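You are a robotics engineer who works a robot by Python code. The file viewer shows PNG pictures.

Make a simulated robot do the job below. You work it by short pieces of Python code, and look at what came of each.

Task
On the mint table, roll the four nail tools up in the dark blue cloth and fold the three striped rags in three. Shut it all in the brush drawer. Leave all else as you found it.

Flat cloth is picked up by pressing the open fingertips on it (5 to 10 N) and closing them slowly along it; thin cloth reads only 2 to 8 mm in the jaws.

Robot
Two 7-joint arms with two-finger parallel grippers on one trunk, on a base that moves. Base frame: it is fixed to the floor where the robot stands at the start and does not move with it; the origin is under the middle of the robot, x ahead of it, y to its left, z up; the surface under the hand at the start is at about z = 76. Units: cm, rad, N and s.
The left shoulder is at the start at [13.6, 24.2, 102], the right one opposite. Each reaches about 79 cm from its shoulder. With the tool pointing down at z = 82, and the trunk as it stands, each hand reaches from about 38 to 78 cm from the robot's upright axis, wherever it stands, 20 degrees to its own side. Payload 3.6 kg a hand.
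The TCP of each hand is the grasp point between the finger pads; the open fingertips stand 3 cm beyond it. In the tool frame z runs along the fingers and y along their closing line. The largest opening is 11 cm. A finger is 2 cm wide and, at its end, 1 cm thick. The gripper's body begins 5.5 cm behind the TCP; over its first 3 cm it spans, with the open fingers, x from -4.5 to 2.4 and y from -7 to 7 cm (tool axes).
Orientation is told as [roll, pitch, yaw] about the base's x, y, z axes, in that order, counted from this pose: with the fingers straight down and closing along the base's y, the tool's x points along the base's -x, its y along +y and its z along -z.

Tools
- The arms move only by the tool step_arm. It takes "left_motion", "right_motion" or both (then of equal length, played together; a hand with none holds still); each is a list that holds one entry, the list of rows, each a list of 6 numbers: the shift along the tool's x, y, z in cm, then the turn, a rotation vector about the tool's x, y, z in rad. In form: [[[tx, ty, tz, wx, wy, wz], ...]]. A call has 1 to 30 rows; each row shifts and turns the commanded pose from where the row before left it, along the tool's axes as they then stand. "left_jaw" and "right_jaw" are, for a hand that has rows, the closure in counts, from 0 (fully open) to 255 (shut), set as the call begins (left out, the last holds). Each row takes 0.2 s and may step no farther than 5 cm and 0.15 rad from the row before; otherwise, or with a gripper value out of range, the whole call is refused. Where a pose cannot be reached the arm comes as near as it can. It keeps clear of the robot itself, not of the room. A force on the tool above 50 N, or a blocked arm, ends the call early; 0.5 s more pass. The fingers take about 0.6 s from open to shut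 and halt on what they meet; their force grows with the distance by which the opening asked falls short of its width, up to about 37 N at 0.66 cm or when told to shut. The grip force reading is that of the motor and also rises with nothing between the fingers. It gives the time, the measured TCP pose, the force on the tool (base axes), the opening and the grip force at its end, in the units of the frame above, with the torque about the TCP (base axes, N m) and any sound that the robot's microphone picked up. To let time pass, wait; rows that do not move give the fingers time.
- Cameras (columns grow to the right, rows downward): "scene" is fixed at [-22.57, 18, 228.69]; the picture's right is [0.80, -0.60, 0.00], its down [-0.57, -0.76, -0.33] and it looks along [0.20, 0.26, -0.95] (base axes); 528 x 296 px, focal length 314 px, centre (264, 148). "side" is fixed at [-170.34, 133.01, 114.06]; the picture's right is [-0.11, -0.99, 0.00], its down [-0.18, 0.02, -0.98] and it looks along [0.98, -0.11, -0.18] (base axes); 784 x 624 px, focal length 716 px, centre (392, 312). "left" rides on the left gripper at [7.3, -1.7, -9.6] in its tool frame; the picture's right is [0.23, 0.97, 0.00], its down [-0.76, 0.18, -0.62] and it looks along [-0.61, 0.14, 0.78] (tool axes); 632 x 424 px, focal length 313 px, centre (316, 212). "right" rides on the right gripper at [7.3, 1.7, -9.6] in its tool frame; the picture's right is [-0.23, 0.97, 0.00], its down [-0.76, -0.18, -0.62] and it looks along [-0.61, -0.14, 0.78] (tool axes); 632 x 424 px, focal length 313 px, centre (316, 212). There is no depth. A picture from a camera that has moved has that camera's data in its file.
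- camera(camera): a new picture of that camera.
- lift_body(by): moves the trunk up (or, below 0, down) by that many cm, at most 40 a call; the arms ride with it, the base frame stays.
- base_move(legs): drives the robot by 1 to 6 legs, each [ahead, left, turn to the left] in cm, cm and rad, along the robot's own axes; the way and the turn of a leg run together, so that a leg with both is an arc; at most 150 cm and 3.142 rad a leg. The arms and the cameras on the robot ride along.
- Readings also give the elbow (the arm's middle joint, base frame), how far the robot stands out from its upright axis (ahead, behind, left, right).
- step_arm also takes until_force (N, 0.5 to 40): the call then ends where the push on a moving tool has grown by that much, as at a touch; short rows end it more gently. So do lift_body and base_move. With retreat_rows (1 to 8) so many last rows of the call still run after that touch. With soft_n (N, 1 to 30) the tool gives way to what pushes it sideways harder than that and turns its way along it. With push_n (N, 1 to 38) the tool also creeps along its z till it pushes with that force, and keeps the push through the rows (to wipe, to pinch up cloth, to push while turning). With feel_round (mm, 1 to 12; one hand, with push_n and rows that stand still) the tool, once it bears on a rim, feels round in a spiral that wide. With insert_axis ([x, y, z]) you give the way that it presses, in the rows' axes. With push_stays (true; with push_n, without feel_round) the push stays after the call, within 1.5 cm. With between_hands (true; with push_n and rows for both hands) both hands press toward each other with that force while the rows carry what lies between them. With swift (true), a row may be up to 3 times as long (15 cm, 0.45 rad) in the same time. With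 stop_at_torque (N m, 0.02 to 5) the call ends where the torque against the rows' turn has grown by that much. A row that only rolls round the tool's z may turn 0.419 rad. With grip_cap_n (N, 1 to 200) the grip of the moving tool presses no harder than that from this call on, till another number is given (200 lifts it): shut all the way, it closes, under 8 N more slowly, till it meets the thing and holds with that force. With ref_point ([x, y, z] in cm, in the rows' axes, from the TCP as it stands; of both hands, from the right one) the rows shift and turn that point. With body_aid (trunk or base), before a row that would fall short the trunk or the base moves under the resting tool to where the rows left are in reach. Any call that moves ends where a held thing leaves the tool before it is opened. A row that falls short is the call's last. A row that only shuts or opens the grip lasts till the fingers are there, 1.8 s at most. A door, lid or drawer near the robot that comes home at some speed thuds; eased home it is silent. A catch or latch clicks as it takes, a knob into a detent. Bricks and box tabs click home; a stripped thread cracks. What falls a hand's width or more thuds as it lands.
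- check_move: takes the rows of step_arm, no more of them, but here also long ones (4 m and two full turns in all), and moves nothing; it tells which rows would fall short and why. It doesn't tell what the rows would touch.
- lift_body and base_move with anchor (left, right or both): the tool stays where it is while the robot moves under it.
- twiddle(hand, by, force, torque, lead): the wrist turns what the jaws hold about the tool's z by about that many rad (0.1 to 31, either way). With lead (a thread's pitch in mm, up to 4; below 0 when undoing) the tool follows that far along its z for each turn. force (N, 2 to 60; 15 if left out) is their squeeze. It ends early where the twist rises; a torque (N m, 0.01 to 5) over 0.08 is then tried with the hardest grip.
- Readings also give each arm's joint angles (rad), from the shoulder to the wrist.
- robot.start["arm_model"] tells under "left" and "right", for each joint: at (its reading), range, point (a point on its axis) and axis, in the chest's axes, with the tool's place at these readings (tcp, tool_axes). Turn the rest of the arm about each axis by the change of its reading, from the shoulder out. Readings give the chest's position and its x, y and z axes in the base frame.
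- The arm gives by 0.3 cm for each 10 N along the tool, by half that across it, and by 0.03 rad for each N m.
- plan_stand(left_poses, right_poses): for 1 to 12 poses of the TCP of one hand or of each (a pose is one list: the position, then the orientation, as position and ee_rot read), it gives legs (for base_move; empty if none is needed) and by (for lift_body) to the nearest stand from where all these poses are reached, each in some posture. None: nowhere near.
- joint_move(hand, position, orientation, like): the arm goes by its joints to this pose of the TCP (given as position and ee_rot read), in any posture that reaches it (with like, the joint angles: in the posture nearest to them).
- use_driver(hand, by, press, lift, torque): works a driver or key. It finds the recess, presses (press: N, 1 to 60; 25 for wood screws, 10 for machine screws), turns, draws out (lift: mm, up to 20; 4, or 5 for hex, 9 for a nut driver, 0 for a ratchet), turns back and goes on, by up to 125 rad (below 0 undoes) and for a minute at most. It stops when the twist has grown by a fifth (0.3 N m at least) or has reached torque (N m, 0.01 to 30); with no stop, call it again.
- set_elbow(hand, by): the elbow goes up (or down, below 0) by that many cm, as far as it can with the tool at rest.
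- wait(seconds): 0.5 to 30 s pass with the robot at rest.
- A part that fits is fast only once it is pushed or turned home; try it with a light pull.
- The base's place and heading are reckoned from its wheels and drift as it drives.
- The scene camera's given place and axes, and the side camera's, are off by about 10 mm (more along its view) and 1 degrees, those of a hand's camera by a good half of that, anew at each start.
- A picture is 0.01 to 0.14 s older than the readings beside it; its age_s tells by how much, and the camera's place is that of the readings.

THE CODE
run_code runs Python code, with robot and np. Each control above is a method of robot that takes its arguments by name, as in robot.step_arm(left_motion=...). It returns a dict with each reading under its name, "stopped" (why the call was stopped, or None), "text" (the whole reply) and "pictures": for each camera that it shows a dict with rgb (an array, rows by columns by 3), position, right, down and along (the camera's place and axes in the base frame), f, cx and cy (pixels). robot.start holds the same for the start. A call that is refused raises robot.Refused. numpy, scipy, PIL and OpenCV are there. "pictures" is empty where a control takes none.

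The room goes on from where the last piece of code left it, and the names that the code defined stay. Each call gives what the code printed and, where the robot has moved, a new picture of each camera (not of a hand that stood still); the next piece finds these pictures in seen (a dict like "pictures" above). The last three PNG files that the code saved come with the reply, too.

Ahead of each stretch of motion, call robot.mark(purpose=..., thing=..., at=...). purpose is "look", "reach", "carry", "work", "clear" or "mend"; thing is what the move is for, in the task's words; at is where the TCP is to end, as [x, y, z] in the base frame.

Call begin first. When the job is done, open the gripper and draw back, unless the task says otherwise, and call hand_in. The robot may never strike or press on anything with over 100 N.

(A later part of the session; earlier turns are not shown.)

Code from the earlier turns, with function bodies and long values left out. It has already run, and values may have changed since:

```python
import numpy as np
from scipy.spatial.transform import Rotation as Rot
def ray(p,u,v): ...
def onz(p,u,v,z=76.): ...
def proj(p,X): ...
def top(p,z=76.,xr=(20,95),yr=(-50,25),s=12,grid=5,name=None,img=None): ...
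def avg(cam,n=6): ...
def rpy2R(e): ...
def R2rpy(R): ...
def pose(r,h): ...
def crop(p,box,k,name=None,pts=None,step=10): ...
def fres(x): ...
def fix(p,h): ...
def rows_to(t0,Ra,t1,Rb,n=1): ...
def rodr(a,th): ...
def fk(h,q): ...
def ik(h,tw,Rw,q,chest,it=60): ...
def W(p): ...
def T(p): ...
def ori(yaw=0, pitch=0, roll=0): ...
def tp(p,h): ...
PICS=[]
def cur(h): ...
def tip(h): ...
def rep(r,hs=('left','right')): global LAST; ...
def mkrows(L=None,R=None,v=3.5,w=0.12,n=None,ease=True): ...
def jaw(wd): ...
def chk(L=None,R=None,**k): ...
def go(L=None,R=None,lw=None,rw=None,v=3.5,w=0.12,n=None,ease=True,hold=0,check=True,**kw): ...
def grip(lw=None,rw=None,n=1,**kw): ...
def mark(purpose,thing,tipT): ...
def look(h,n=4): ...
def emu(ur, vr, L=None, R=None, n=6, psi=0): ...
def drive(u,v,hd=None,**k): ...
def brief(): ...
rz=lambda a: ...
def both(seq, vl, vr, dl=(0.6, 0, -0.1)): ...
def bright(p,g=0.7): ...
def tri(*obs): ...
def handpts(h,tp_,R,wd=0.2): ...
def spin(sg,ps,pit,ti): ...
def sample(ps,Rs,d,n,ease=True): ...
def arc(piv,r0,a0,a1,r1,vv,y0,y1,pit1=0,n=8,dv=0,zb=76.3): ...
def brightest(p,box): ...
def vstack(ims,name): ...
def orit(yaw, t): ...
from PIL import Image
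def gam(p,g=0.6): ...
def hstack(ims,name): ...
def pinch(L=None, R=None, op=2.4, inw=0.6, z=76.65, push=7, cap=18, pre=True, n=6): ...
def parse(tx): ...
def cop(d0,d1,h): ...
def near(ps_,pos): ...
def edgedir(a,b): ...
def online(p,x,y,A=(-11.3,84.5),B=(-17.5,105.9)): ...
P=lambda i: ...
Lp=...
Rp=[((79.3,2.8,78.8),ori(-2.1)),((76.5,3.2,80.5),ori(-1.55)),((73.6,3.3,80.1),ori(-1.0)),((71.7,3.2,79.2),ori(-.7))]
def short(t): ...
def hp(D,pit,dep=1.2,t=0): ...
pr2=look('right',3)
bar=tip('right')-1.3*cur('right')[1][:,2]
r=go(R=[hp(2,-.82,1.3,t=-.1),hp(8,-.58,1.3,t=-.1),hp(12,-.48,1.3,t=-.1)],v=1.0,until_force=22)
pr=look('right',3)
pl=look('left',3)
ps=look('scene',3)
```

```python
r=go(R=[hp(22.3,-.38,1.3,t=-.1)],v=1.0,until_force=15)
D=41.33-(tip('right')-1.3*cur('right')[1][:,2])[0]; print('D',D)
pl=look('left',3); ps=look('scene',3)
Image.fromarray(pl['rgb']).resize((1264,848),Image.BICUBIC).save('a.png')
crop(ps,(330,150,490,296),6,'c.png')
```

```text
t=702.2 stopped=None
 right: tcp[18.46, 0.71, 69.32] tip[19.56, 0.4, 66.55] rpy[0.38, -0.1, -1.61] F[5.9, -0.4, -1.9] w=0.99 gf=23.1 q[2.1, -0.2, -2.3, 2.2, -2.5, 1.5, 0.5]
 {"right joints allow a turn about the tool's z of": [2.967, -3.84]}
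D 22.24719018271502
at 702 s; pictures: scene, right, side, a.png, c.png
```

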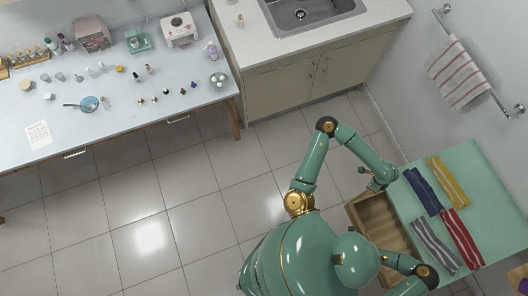

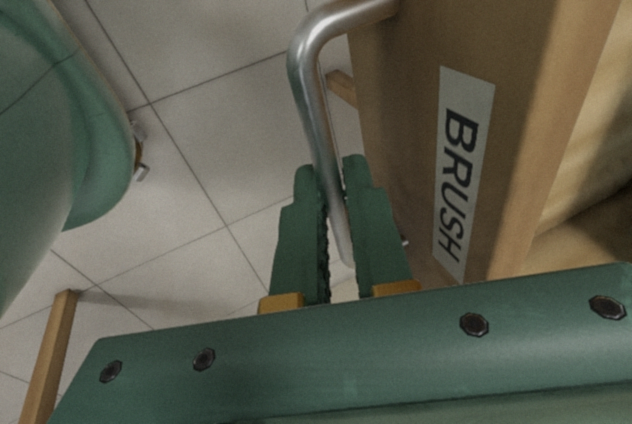

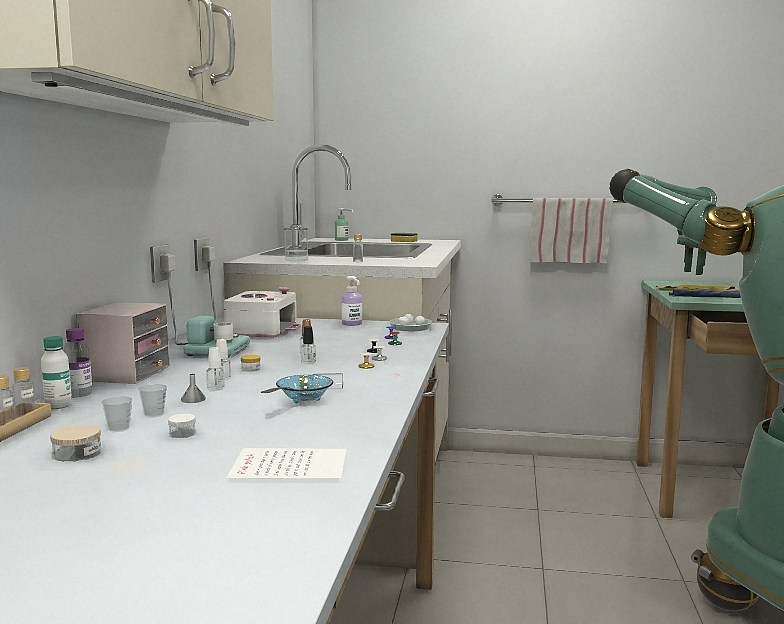

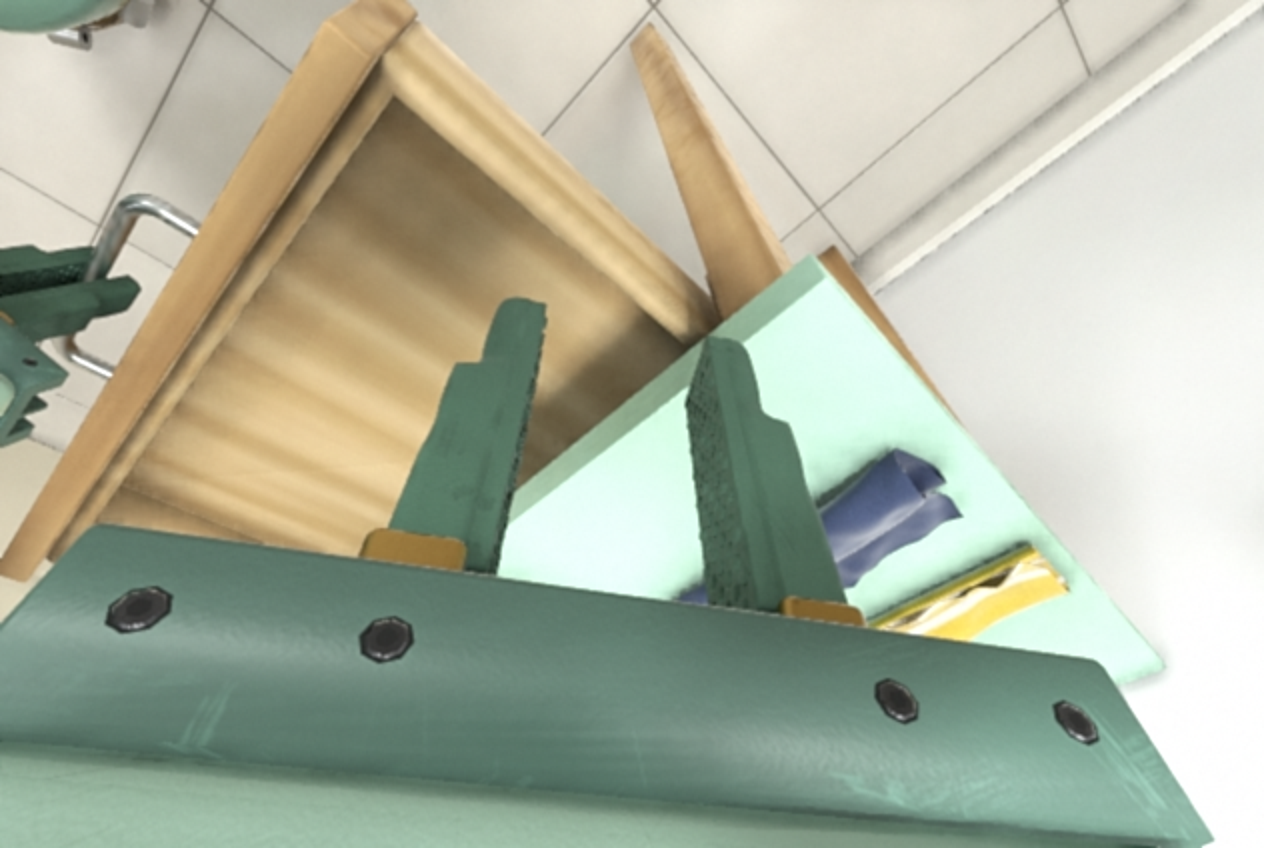

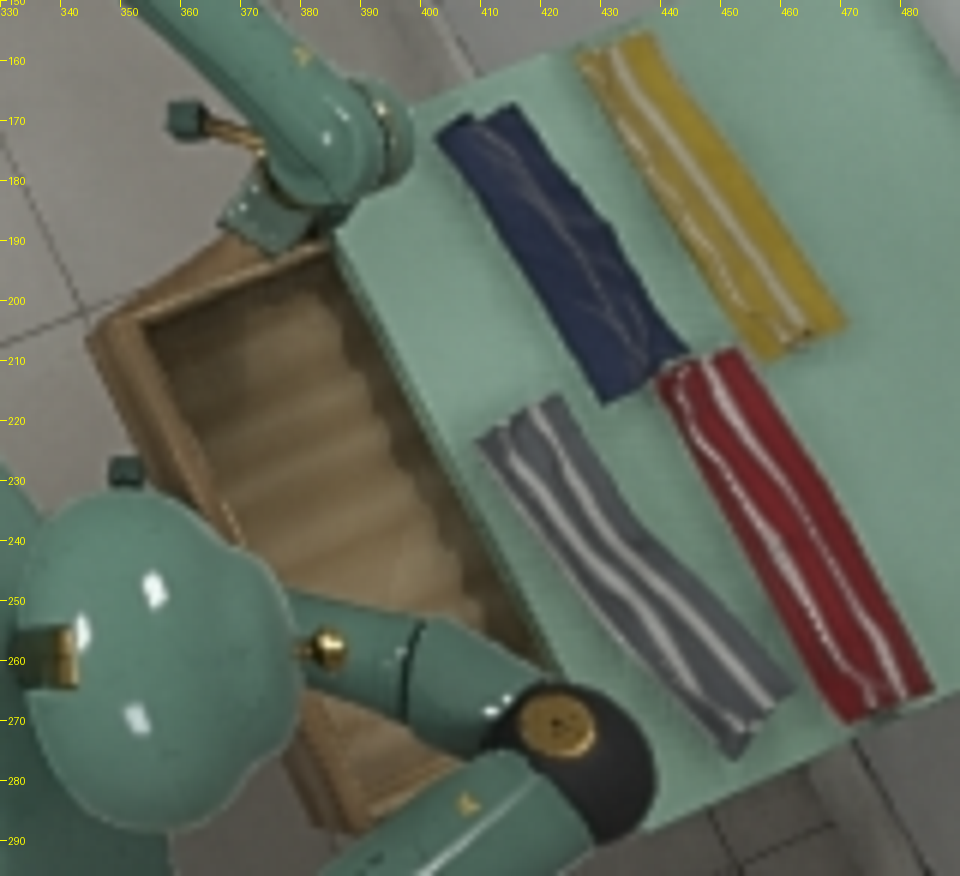

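```python
mark('clear','brush drawer',(20,0.5,80))
grip(rw=2.4,n=1,grip_cap_n=200)
go(R=[hp(22.3,-.38,-2.0,t=-.1),((19,0,77),ori(-1.5,-.25,0))],v=2)
mark('reach','grey striped rag',(53,-22,77))
Lp=[((33,14,88),ori(-.5,-.05,0)),((33,3.5,87),ori(0.1,0,0))]
Rp=[((27,-10,84),ori(-.7,-.1,0)),((38.5,-21.5,87),ori(0.28,0,0))]
print(chk(L=Lp,R=Rp,v=3.5))
go(L=Lp,R=Rp,v=3.5,lw=4.2,rw=4.2)
pl=look('left',3); pr=look('right',3); ps=look('scene',3)
hstack([Image.fromarray(pl['rgb']),Image.fromarray(gam(pr)['rgb'])],'a.png')
crop(ps,(330,150,490,296),6,'c.png')
```

```text
t=703.3 stopped=None
 right: tcp[18.46, 0.71, 69.34] tip[19.56, 0.4, 66.57] rpy[0.38, -0.1, -1.61] F[0.4, 0.4, 0.3] w=2.39 gf=0.1 q[2.1, -0.2, -2.3, 2.2, -2.5, 1.5, 0.5]
 {'left_mean force': [0.24, 0.19, 0.21], 'right_mean force': [0.55, -0.33, -0.16], "right joints allow a turn about the tool's z of": [2.967, -3.84]}
Traceback (most recent call last):
  File "code232", line 3, in <module>
    go(R=[hp(22.3,-.38,-2.0,t=-.1),((19,0,77),ori(-1.5,-.25,0))],v=2)
    ~~^^^^^^^^^^^^^^^^^^^^^^^^^^^^^^^^^^^^^^^^^^^^^^^^^^^^^^^^^^^^^^^
  File "code6", line 64, in go
    if 'short' in tx: raise RuntimeError(tx)
                      ^^^^^^^^^^^^^^^^^^^^^^
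RuntimeError: right hand would fall short: row 1, 2 (row 1: the arm would meet the robot's body; short by 0.3 cm and 0.0 rad; another posture of the arm reaches the last pose; with body_aid the robot looks for a place from which the rows are in reach)
at 703 s; pictures: scene, right, side
```

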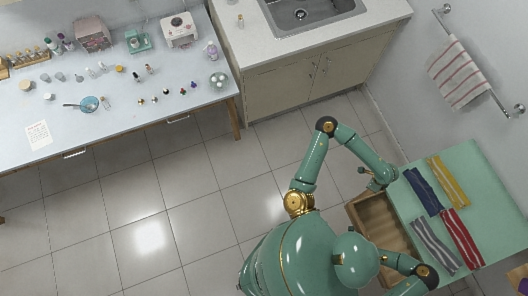

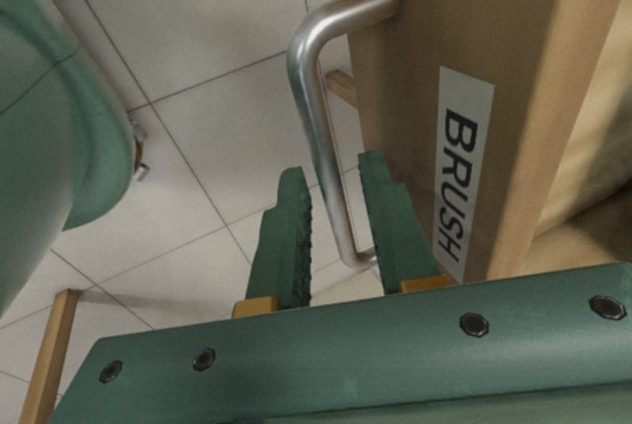

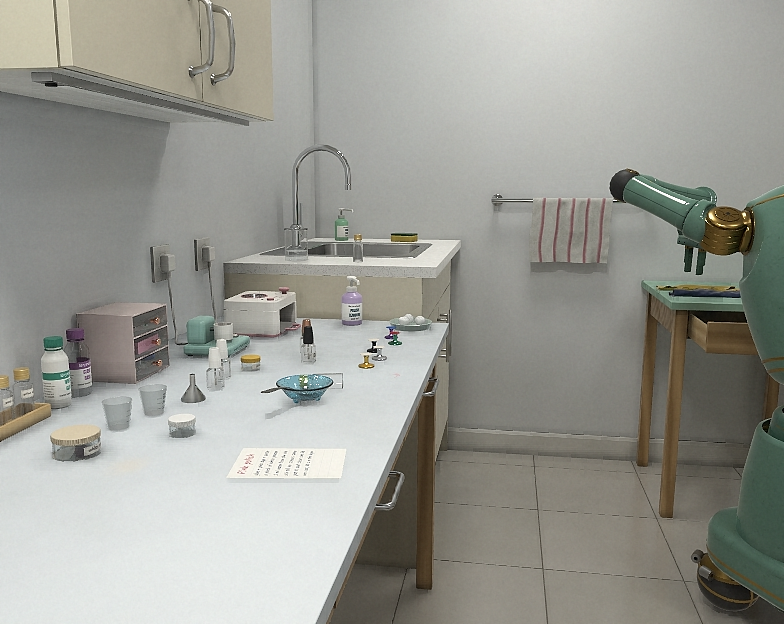

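```python
Rq=lambda p:ori(-1.57,p,0)@Rot.from_euler('y',-.1).as_matrix()
Rp0=[((18.9,0.2,69.3),Rq(-.3)),((18.9,-0.8,76.5),Rq(-.2))]
print(chk(R=Rp0,v=2))
go(R=Rp0,v=2.2)
mark('reach','grey striped rag',(53,-22,77))
Lp=[((33,14,88),ori(-.5,-.05,0)),((33,3.5,87),ori(0.1,0,0))]
Rp=[((27,-10,84),ori(-.7,-.1,0)),((38.5,-21.5,87),ori(0.28,0,0))]
print(chk(L=Lp,R=Rp,v=3.5))
go(L=Lp,R=Rp,v=3.5,lw=4.2,rw=4.2)
pl=look('left',3); pr=look('right',3); ps=look('scene',3)
hstack([Image.fromarray(pl['rgb']),Image.fromarray(gam(pr)['rgb'])],'a.png')
crop(ps,(330,150,490,296),6,'c.png')
```

```text
7 rows: every row is in reach
t=705.6 stopped=None
 right: tcp[17.99, -0.49, 79.48] tip[18.58, -0.78, 76.55] rpy[0.2, -0.1, -1.59] F[0.4, 0.5, -0.1] w=2.39 gf=0.1 q[2.3, 0.1, -2.0, 2.3, -2.1, 1.5, 0.2]
 {"right joints allow a turn about the tool's z of": [3.491, -1.396]}
17 rows: right hand would fall short: row 17 (row 17: joint 7 at its end (1 is at the shoulder); short by 0.7 cm and 0.052 rad; another posture of the arm reaches the last pose; with body_aid the robot looks for a place from which the rows are in reach)
Traceback (most recent call last):
  File "code233", line 9, in <module>
    go(L=Lp,R=Rp,v=3.5,lw=4.2,rw=4.2)
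    ~~^^^^^^^^^^^^^^^^^^^^^^^^^^^^^^^
  File "code6", line 64, in go
    if 'short' in tx: raise RuntimeError(tx)
                      ^^^^^^^^^^^^^^^^^^^^^^
RuntimeError: right hand would fall short: row 17 (row 17: joint 7 at its end (1 is at the shoulder); short by 0.7 cm and 0.052 rad; another posture of the arm reaches the last pose; with body_aid the robot looks for a place from which the rows are in reach)
at 706 s; pictures: scene, right, side
```

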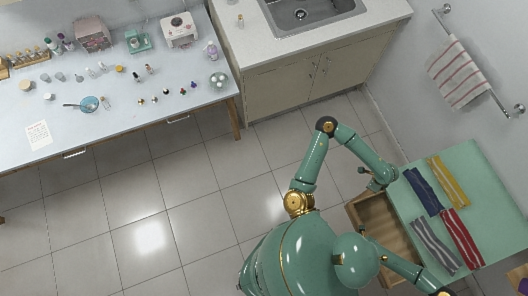

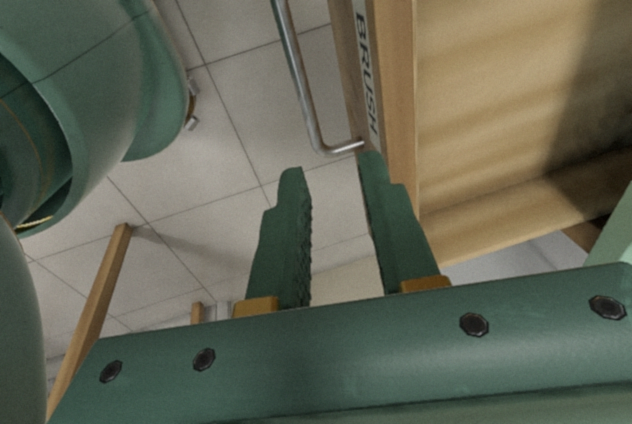

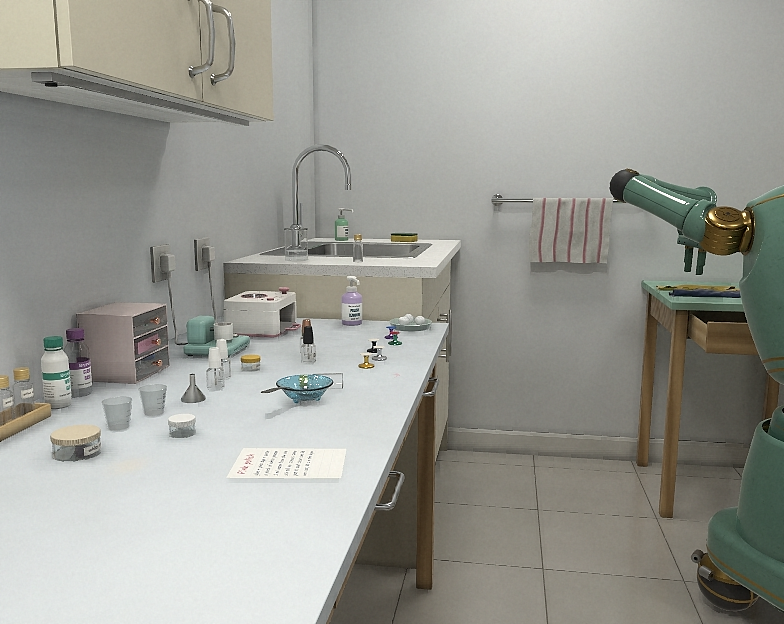

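```python
Rp=[((27,-10,84),ori(-.8,-.1,0)),((38.5,-21.5,87),ori(0.05,0,0))]
go(L=Lp,R=Rp,v=3.5,lw=4.2,rw=4.2)
pl0=look('left',3); pr0=look('right',3)
drive(-3.5,2.4)
pl=look('left',3); pr=look('right',3); ps=look('scene',3); pd=look('side',3)
hstack([Image.fromarray(pl0['rgb']),Image.fromarray(gam(pr0)['rgb'])],'a.png')
hstack([Image.fromarray(pl['rgb']),Image.fromarray(gam(pr)['rgb'])],'b.png')
hstack([top(p,76.8,(40,62),vr,s=26,grid=2) for p,vr in ((pl,(-14,10)),(gam(pr),(-30,-6)))],'c.png')
```

```text
t=709.1 stopped=None
 left: tcp[33.04, 3.55, 90.03] tip[33.02, 3.55, 87.03] rpy[0.0, 0.01, 0.1] F[0.1, 0.1, 0.0] w=4.15 gf=0.0 q[2.5, 0.2, -2.0, 1.7, 2.6, -1.4, 1.8]
 right: tcp[38.68, -21.46, 89.93] tip[38.64, -21.47, 86.93] rpy[-0.0, 0.01, 0.05] F[-0.4, 0.2, -0.1] w=4.19 gf=0.1 q[2.5, 0.7, -2.2, 1.7, -1.6, 1.6, -2.9]
 {"left joints allow a turn about the tool's z of": [5.76, -1.571], "right joints allow a turn about the tool's z of": [5.934, 0.0]}
t=712.1 stopped=None
 left: tcp[47.22, 3.82, 90.07] tip[47.2, 3.83, 87.07] rpy[0.0, 0.01, 0.1] F[0.1, 0.0, 0.1] w=4.15 gf=0.1 q[2.5, 0.2, -2.0, 1.7, 2.6, -1.4, 1.8]
 right: tcp[52.97, -21.11, 89.98] tip[52.94, -21.11, 86.98] rpy[-0.0, 0.01, 0.06] F[-0.1, 0.4, 0.0] w=4.19 gf=0.0 q[2.5, 0.7, -2.2, 1.7, -1.6, 1.6, -2.9]
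base [-3.93  2.91  0.  ] -0.004
at 712 s; pictures: scene, right, left, side, a.png, b.png, c.png
```

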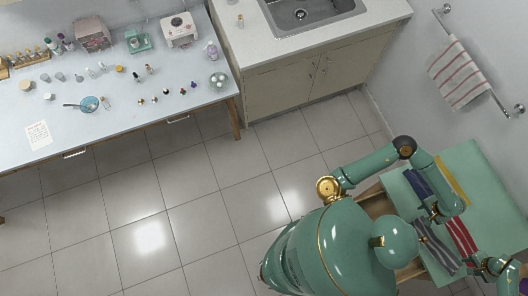

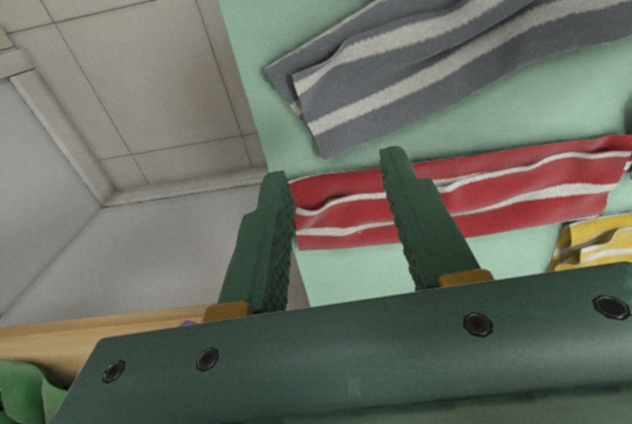

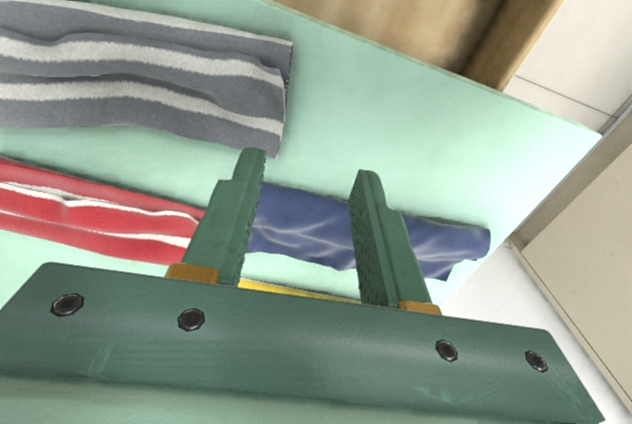

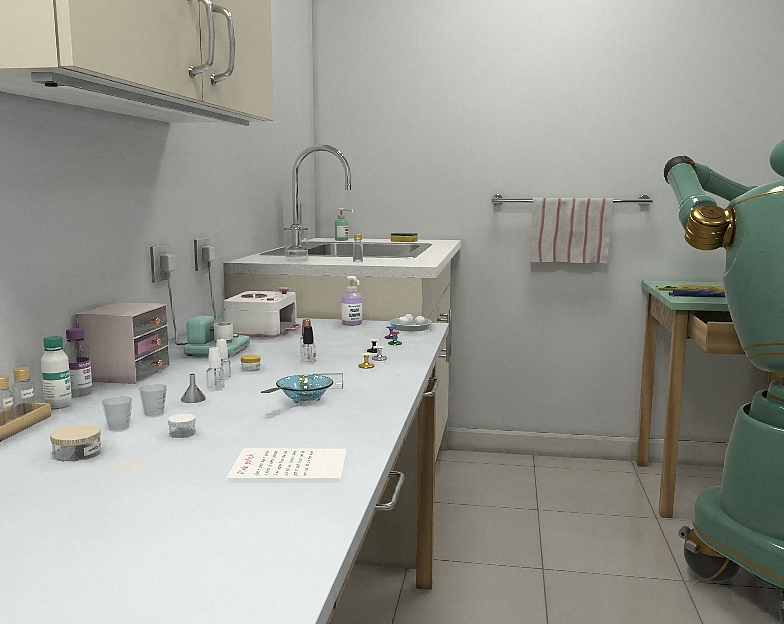

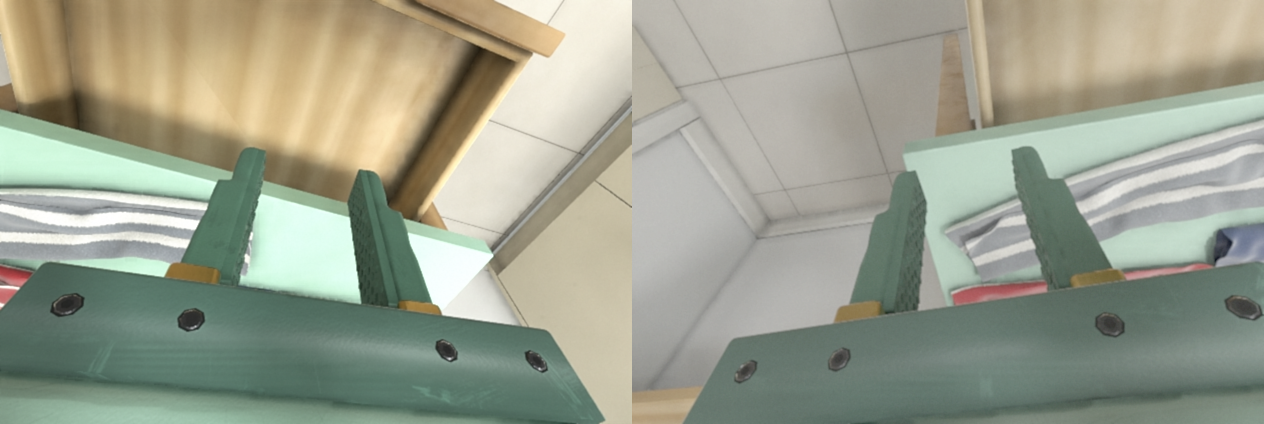

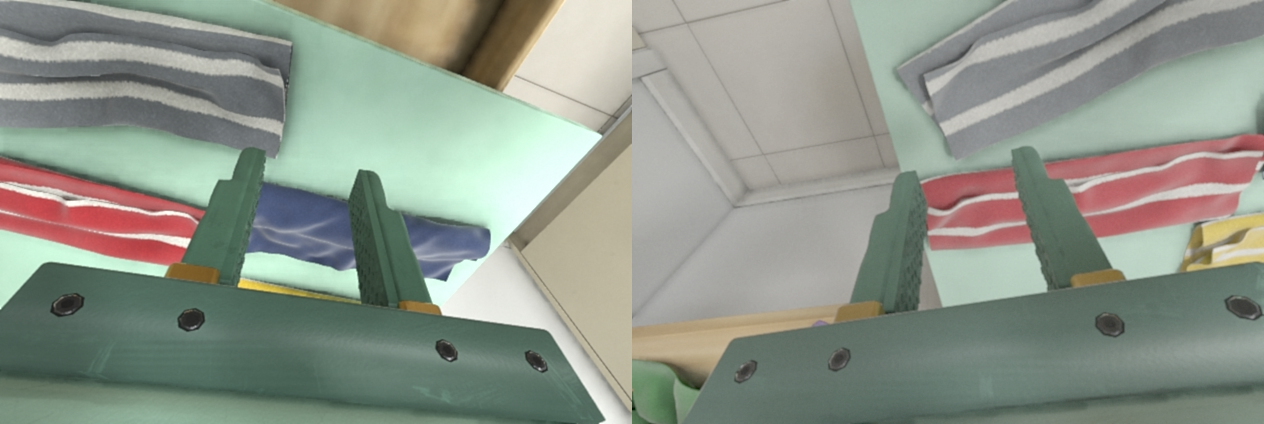

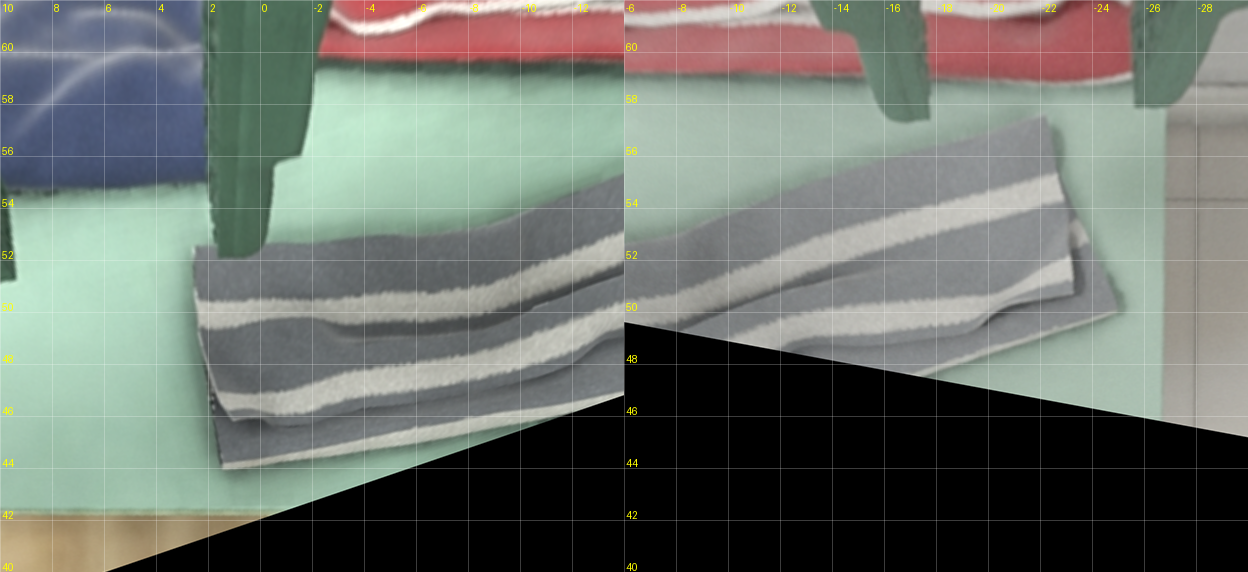

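```python
RL=ori(0.1,0,-.07); RR=ori(0.0,0,.07)
print(chk(L=[((48.3,0.8,76.7),RL)],R=[((53.4,-22.2,76.7),RR)]))
mark('reach','grey striped rag',(53.4,-22.2,76.7))
pinch(L=((48.3,0.8),RL,(0.1,-1)),R=((53.4,-22.2),RR,(-0.1,1)),op=4.2,inw=1.8,z=76.8,push=8,cap=20,pre=True,n=6)
r=robot.wait(seconds=0.5); rep(r,['left','right'])
pl=look('left',3); pr=look('right',3)
hstack([crop(pl,(100,40,450,310),2),crop(gam(pr),(180,40,530,310),2)],'a.png')
```

```text
5 rows: every row is in reach
t=713.9 stopped=None
 left: tcp[48.33, 0.88, 79.77] tip[48.32, 0.68, 76.78] rpy[-0.07, 0.01, 0.1] F[0.4, 0.0, 0.5] w=4.15 gf=0.0 q[2.2, 0.1, -2.1, 1.6, 2.3, -1.2, 1.8]
 right: tcp[53.37, -22.36, 79.76] tip[53.38, -22.15, 76.77] rpy[0.07, -0.0, 0.0] F[0.5, 0.1, 0.4] w=4.19 gf=0.0 q[2.3, 0.8, -2.2, 1.7, -1.7, 1.3, -2.7]
 {"left joints allow a turn about the tool's z of": [5.236, -1.745], "right joints allow a turn about the tool's z of": [5.76, -0.175]}
t=714.7 stopped=None
 left: tcp[48.28, 0.94, 79.48] tip[48.29, 0.74, 76.49] rpy[-0.07, 0.0, 0.1] F[-0.5, 1.1, 9.6] w=4.19 gf=0.8 q[2.2, 0.1, -2.1, 1.6, 2.3, -1.2, 1.8]
 right: tcp[53.38, -22.34, 79.52] tip[53.41, -22.15, 76.53] rpy[0.06, -0.01, 0.01] F[1.1, -1.1, 8.1] w=4.19 gf=0.1 q[2.3, 0.8, -2.2, 1.7, -1.7, 1.3, -2.7]
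 {'left_mean force': [0.12, 0.32, 3.45], 'right_mean force': [0.6, -0.95, 3.63], "left joints allow a turn about the tool's z of": [5.236, -1.745], "right joints allow a turn about the tool's z of": [5.76, -0.175]}
t=717.4 stopped=None
 left: tcp[48.48, -0.8, 79.52] tip[48.49, -1.01, 76.53] rpy[-0.07, 0.0, 0.1] F[-0.3, 1.4, 6.2] w=0.65 gf=19.0 q[2.2, 0.0, -2.1, 1.5, 2.3, -1.2, 1.8]
 right: tcp[53.2, -20.54, 79.57] tip[53.2, -20.33, 76.58] rpy[0.07, -0.0, 0.0] F[-0.7, -0.4, 8.4] w=0.34 gf=20.1 q[2.2, 0.7, -2.2, 1.7, -1.7, 1.3, -2.7]
 {'left_mean force': [0.58, 2.07, 7.63], 'right_mean force': [-0.45, -0.68, 8.34], "left joints allow a turn about the tool's z of": [5.236, -1.745], "right joints allow a turn about the tool's z of": [5.76, -0.349]}
t=718.2 stopped=None
 left: tcp[48.49, -0.8, 79.52] tip[48.5, -1.0, 76.53] rpy[-0.07, 0.0, 0.1] F[-0.4, 1.1, 6.3] w=0.65 gf=19.2 q[2.2, 0.0, -2.1, 1.5, 2.3, -1.2, 1.8]
 right: tcp[53.2, -20.54, 79.57] tip[53.2, -20.33, 76.58] rpy[0.07, -0.0, 0.0] F[-0.8, -0.5, 8.3] w=0.34 gf=20.1 q[2.2, 0.7, -2.2, 1.7, -1.7, 1.3, -2.7]
 {'left_mean force': [-0.13, 1.19, 6.26], 'right_mean force': [-0.93, -0.06, 8.37]}
at 721 s; pictures: scene, right, left, side, a.png
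```

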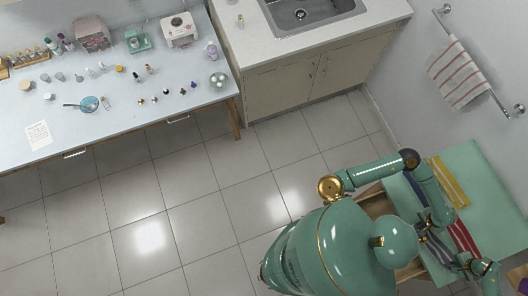

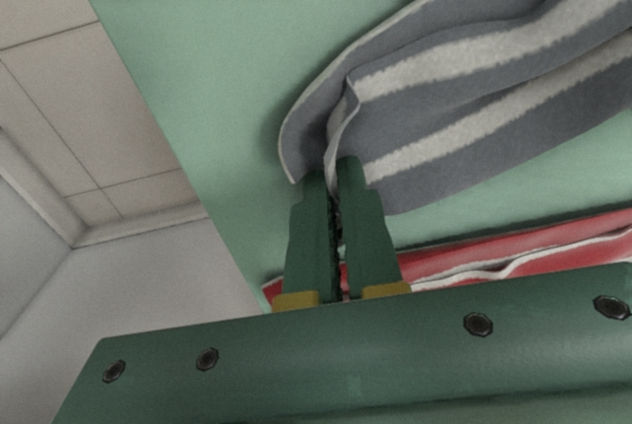

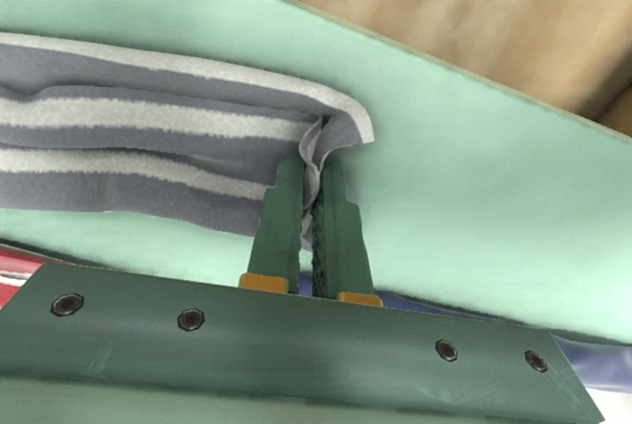

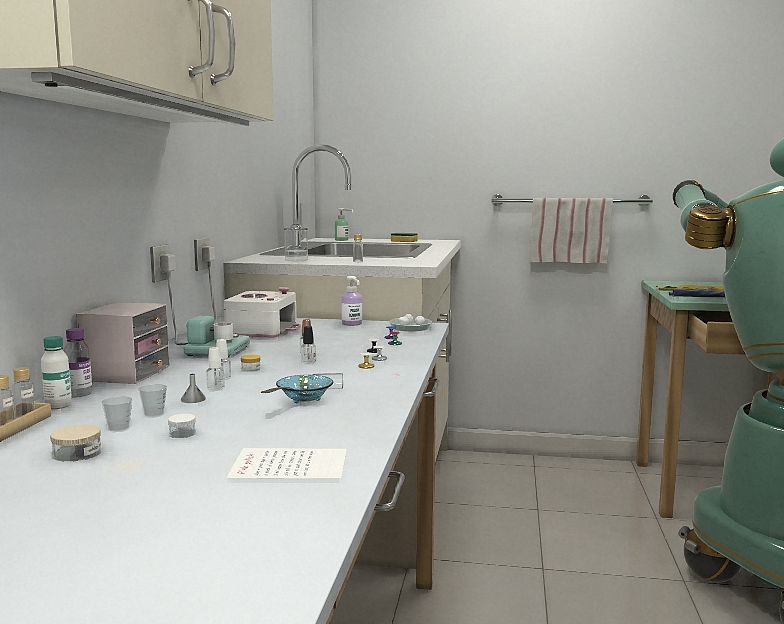

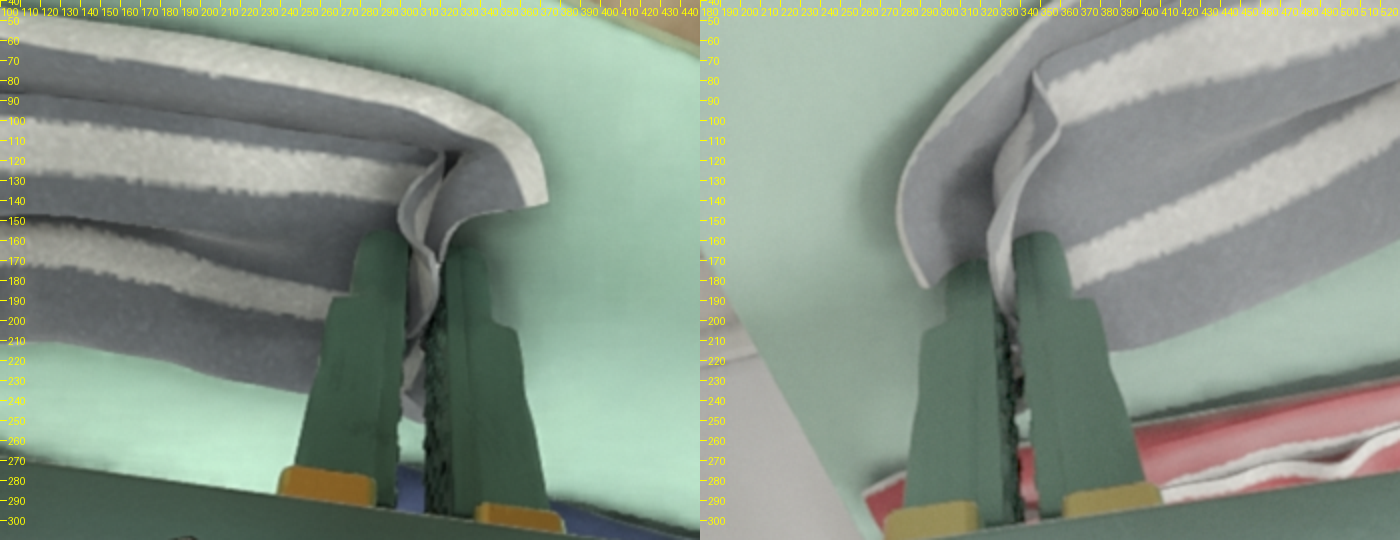

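```python
mark('carry','grey striped rag',(36,-9,67))
go(L=[((48.2,-0.6,81),None)],R=[((52.4,-20.3,81),None)],v=1.5,check=False)
pl=look('left',3); pr=look('right',3); ps=look('scene',3)
hstack([crop(pl,(60,0,450,310),2),crop(gam(pr),(180,0,570,310),2)],'a.png')
crop(ps,(380,190,500,296),7,'c.png')
```

```text
t=723.4 stopped=None
 left: tcp[48.24, -0.43, 83.71] tip[48.24, -0.64, 80.72] rpy[-0.07, 0.01, 0.1] F[0.3, -0.6, -0.1] w=0.53 gf=17.2 q[2.3, 0.1, -2.0, 1.6, 2.4, -1.3, 1.8]
 right: tcp[52.45, -20.52, 83.65] tip[52.45, -20.31, 80.66] rpy[0.07, 0.0, 0.0] F[0.2, 0.5, -0.2] w=0.31 gf=19.6 q[2.3, 0.8, -2.2, 1.8, -1.7, 1.4, -2.7]
 {"left joints allow a turn about the tool's z of": [5.585, -1.571], "right joints allow a turn about the tool's z of": [5.76, -0.175]}
at 723 s; pictures: scene, right, left, side, a.png, c.png
```

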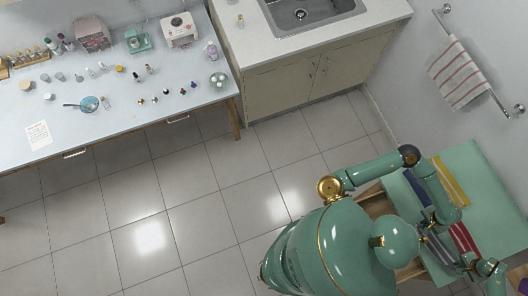

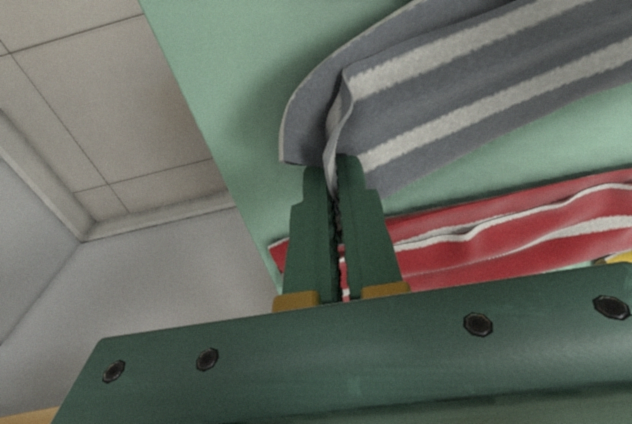

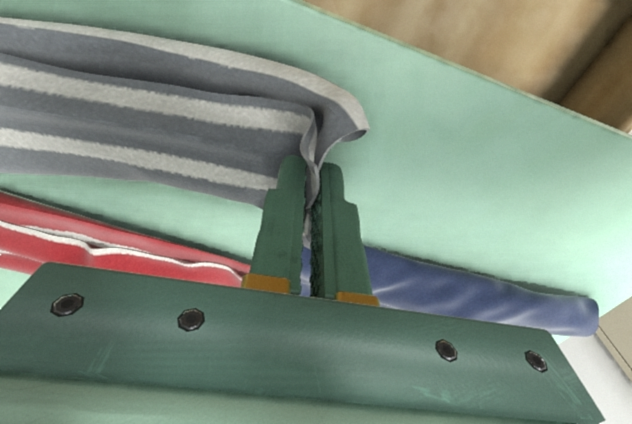

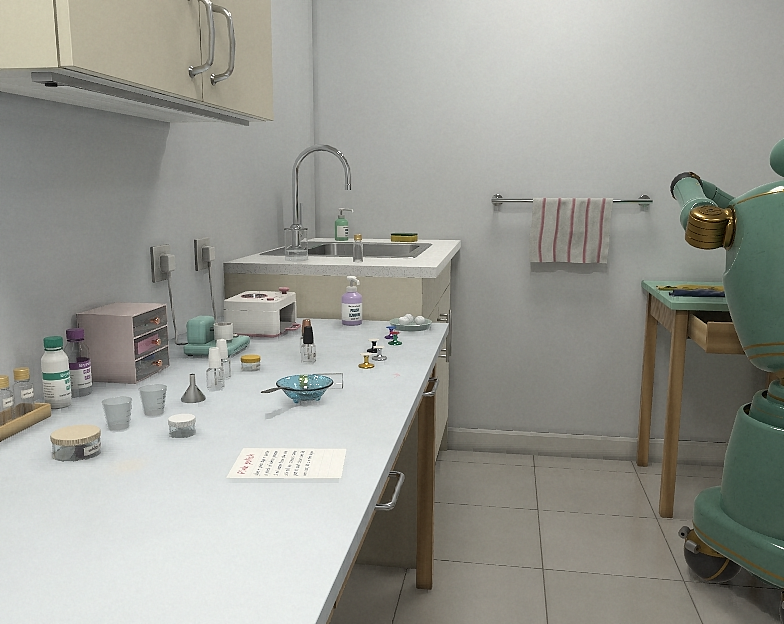

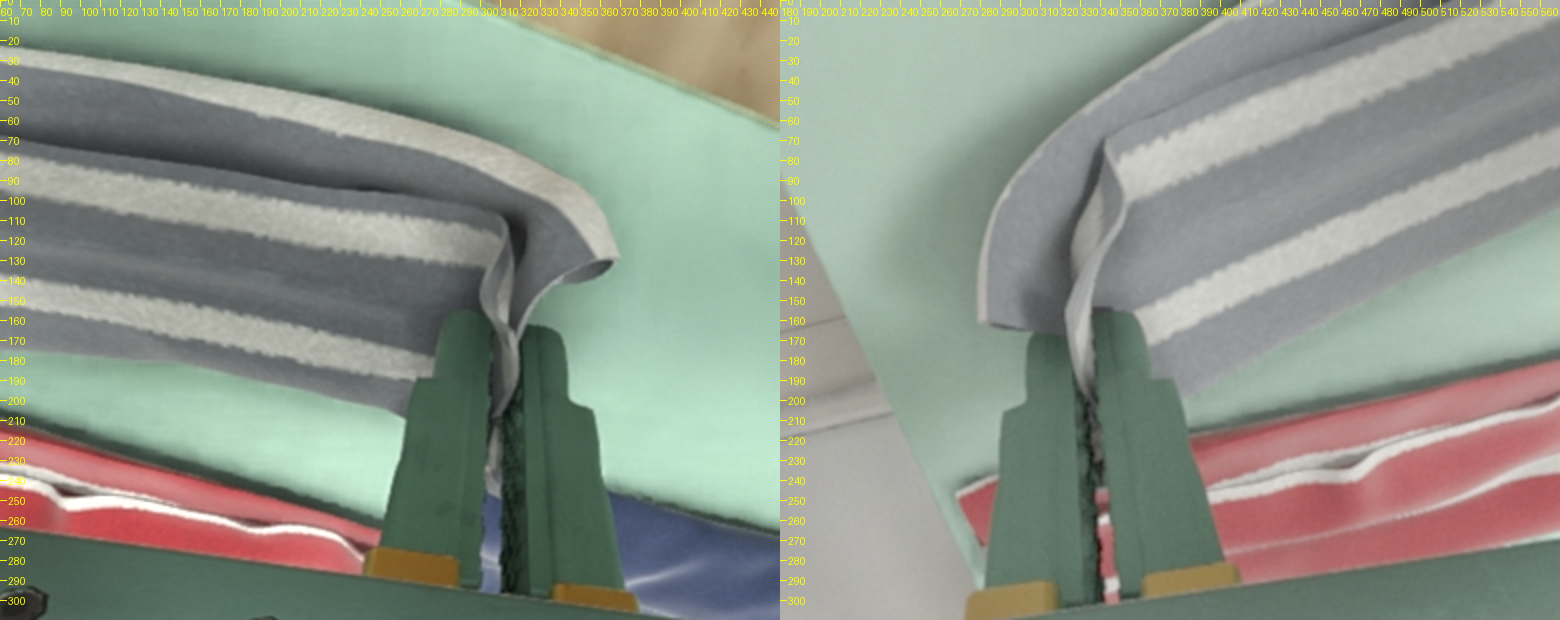

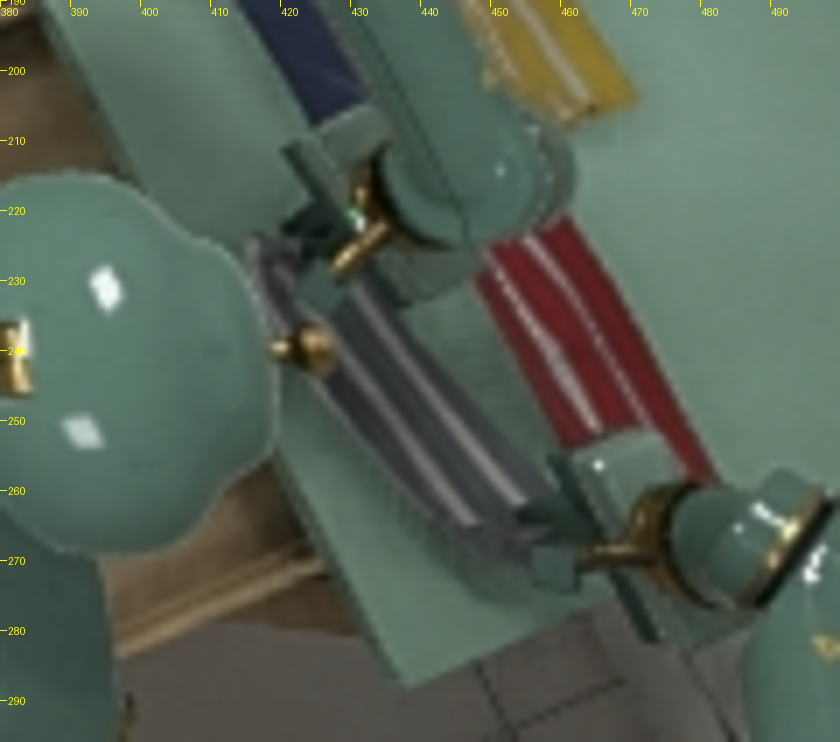

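```python
pa=[p for h,p in PICS if h=='left' and abs(p['position'][1]-28)<6 and p['position'][0]<35][-1]
print(pa['position'])
print('rim inner corner L',tri((pa,197,46),(pl0,519,63)))
print('front top corner',tri((pa,165,10),(pl0,565,35)))
for z in(64.5,65.5,66.5): print(z,'floor corner L',onz(pl0,478,47,z).round(1),'floor right edge',onz(pl0,72,60,z).round(1),onz(pl0,76,120,z).round(1),'floor corner R',onz(pa,62,243,z).round(1),'left edge',onz(pl0,388,190,z).round(1))
RLp=ori(0,-.2,-.07); RRp=ori(-0.05,-.2,.07)
Lp=[((44,5,83),ori(.05,-.1,-.07)),((37.5,10.6,80),RLp),((37.5,10.6,66),RLp)]
Rp=[((45.5,-15,83),ori(0,-.1,.07)),((37.1,-9.4,80),RRp),((37.1,-9.4,66),RRp)]
print(chk(L=Lp,R=Rp,v=2.5))
```

```text
[26.26129851 29.61079355 98.83439229]
rim inner corner L (array([26.2 , 19.55, 71.38]), [0.11, 0.11])
front top corner (array([23.46, 20.55, 72.82]), [0.11, 0.11])
64.5 floor corner L [26.3 19.  64.5] floor right edge [ 40.7 -19.8  64.5] [ 47.5 -20.2  64.5] floor corner R [ 26.7 -20.5  64.5] left edge [44.9 18.3 64.5]
65.5 floor corner L [26.3 18.5 65.5] floor right edge [ 40.2 -19.2  65.5] [ 46.9 -19.6  65.5] floor corner R [ 26.7 -19.   65.5] left edge [44.3 17.8 65.5]
66.5 floor corner L [26.3 18.  66.5] floor right edge [ 39.8 -18.6  66.5] [ 46.2 -19.   66.5] floor corner R [ 26.6 -17.6  66.5] left edge [43.8 17.3 66.5]
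15 rows: every row is in reach
at 723 s; pictures: scene, side
```

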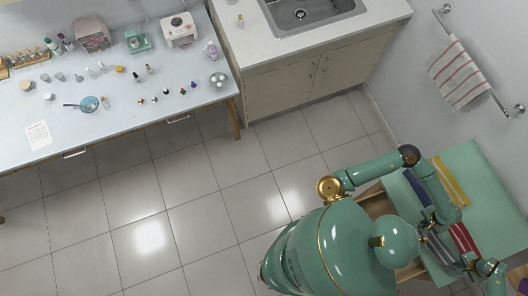

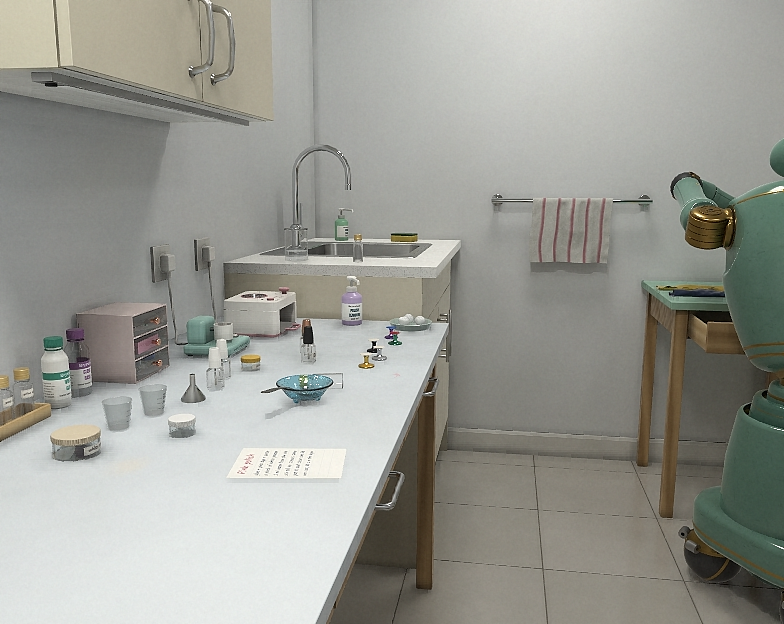

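```python
Lp=[((44,5,83),ori(.05,-.1,-.07)),((37.2,10.3,80),RLp),((37.4,10.3,72),RLp),((38.3,10.3,67.5),RLp)]
Rp=[((45.5,-14.9,83),ori(0,-.1,.07)),((36.8,-9.6,80),RRp),((37,-9.6,72),RRp),((37.9,-9.6,67.5),RRp)]
mark('carry','grey striped rag',(37.9,-9.6,65.5))
go(L=Lp,R=Rp,v=2.3)
go(L=[((38.3,10.3,64),None)],R=[((37.9,-9.6,64),None)],n=8,ease=False,until_force=2.5)
pl=look('left',3); pr=look('right',3); ps=look('scene',3)
hstack([Image.fromarray(gam(pl)['rgb']),Image.fromarray(gam(pr)['rgb'])],'a.png')
```

```text
t=727.1 stopped=None
 left: tcp[37.68, 10.47, 70.33] tip[38.28, 10.28, 67.4] rpy[-0.07, -0.2, 0.01] F[-0.1, -0.1, 0.3] w=0.53 gf=17.6 q[2.1, 0.3, -2.3, 2.2, 1.4, -1.2, 2.4]
 right: tcp[37.33, -9.76, 70.34] tip[37.92, -9.54, 67.41] rpy[0.08, -0.19, -0.07] F[0.4, 0.3, 0.3] w=0.31 gf=19.2 q[2.1, 0.5, -2.3, 2.3, -2.5, 1.2, -1.4]
 {"left joints allow a turn about the tool's z of": [5.585, -0.524], "right joints allow a turn about the tool's z of": [5.061, -1.92]}
t=729.0 stopped=stopped in row 7 (left hand): the force on the tool changed by as much as was asked; the commanded pose now lies on the row's line, as far along as the tool got
 left: tcp[37.7, 10.51, 68.32] tip[38.29, 10.29, 65.39] rpy[-0.07, -0.2, 0.01] F[0.3, -0.6, 0.9] w=0.53 gf=16.9 q[2.0, 0.3, -2.2, 2.2, 1.3, -1.2, 2.4]
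 right: tcp[37.35, -9.81, 68.24] tip[37.96, -9.61, 65.31] rpy[0.08, -0.2, -0.07] F[0.7, 0.1, 1.3] w=0.31 gf=19.8 q[2.0, 0.5, -2.3, 2.3, -2.6, 1.2, -1.4]
 {"left joints allow a turn about the tool's z of": [5.585, -0.698], "right joints allow a turn about the tool's z of": [4.887, -1.92], 'stopped in row 7 (left hand)': "the force on the tool changed by as much as was asked; the commanded pose now lies on the row's line, as far along as the tool got"}
at 729 s; pictures: scene, right, left, side, a.png
```

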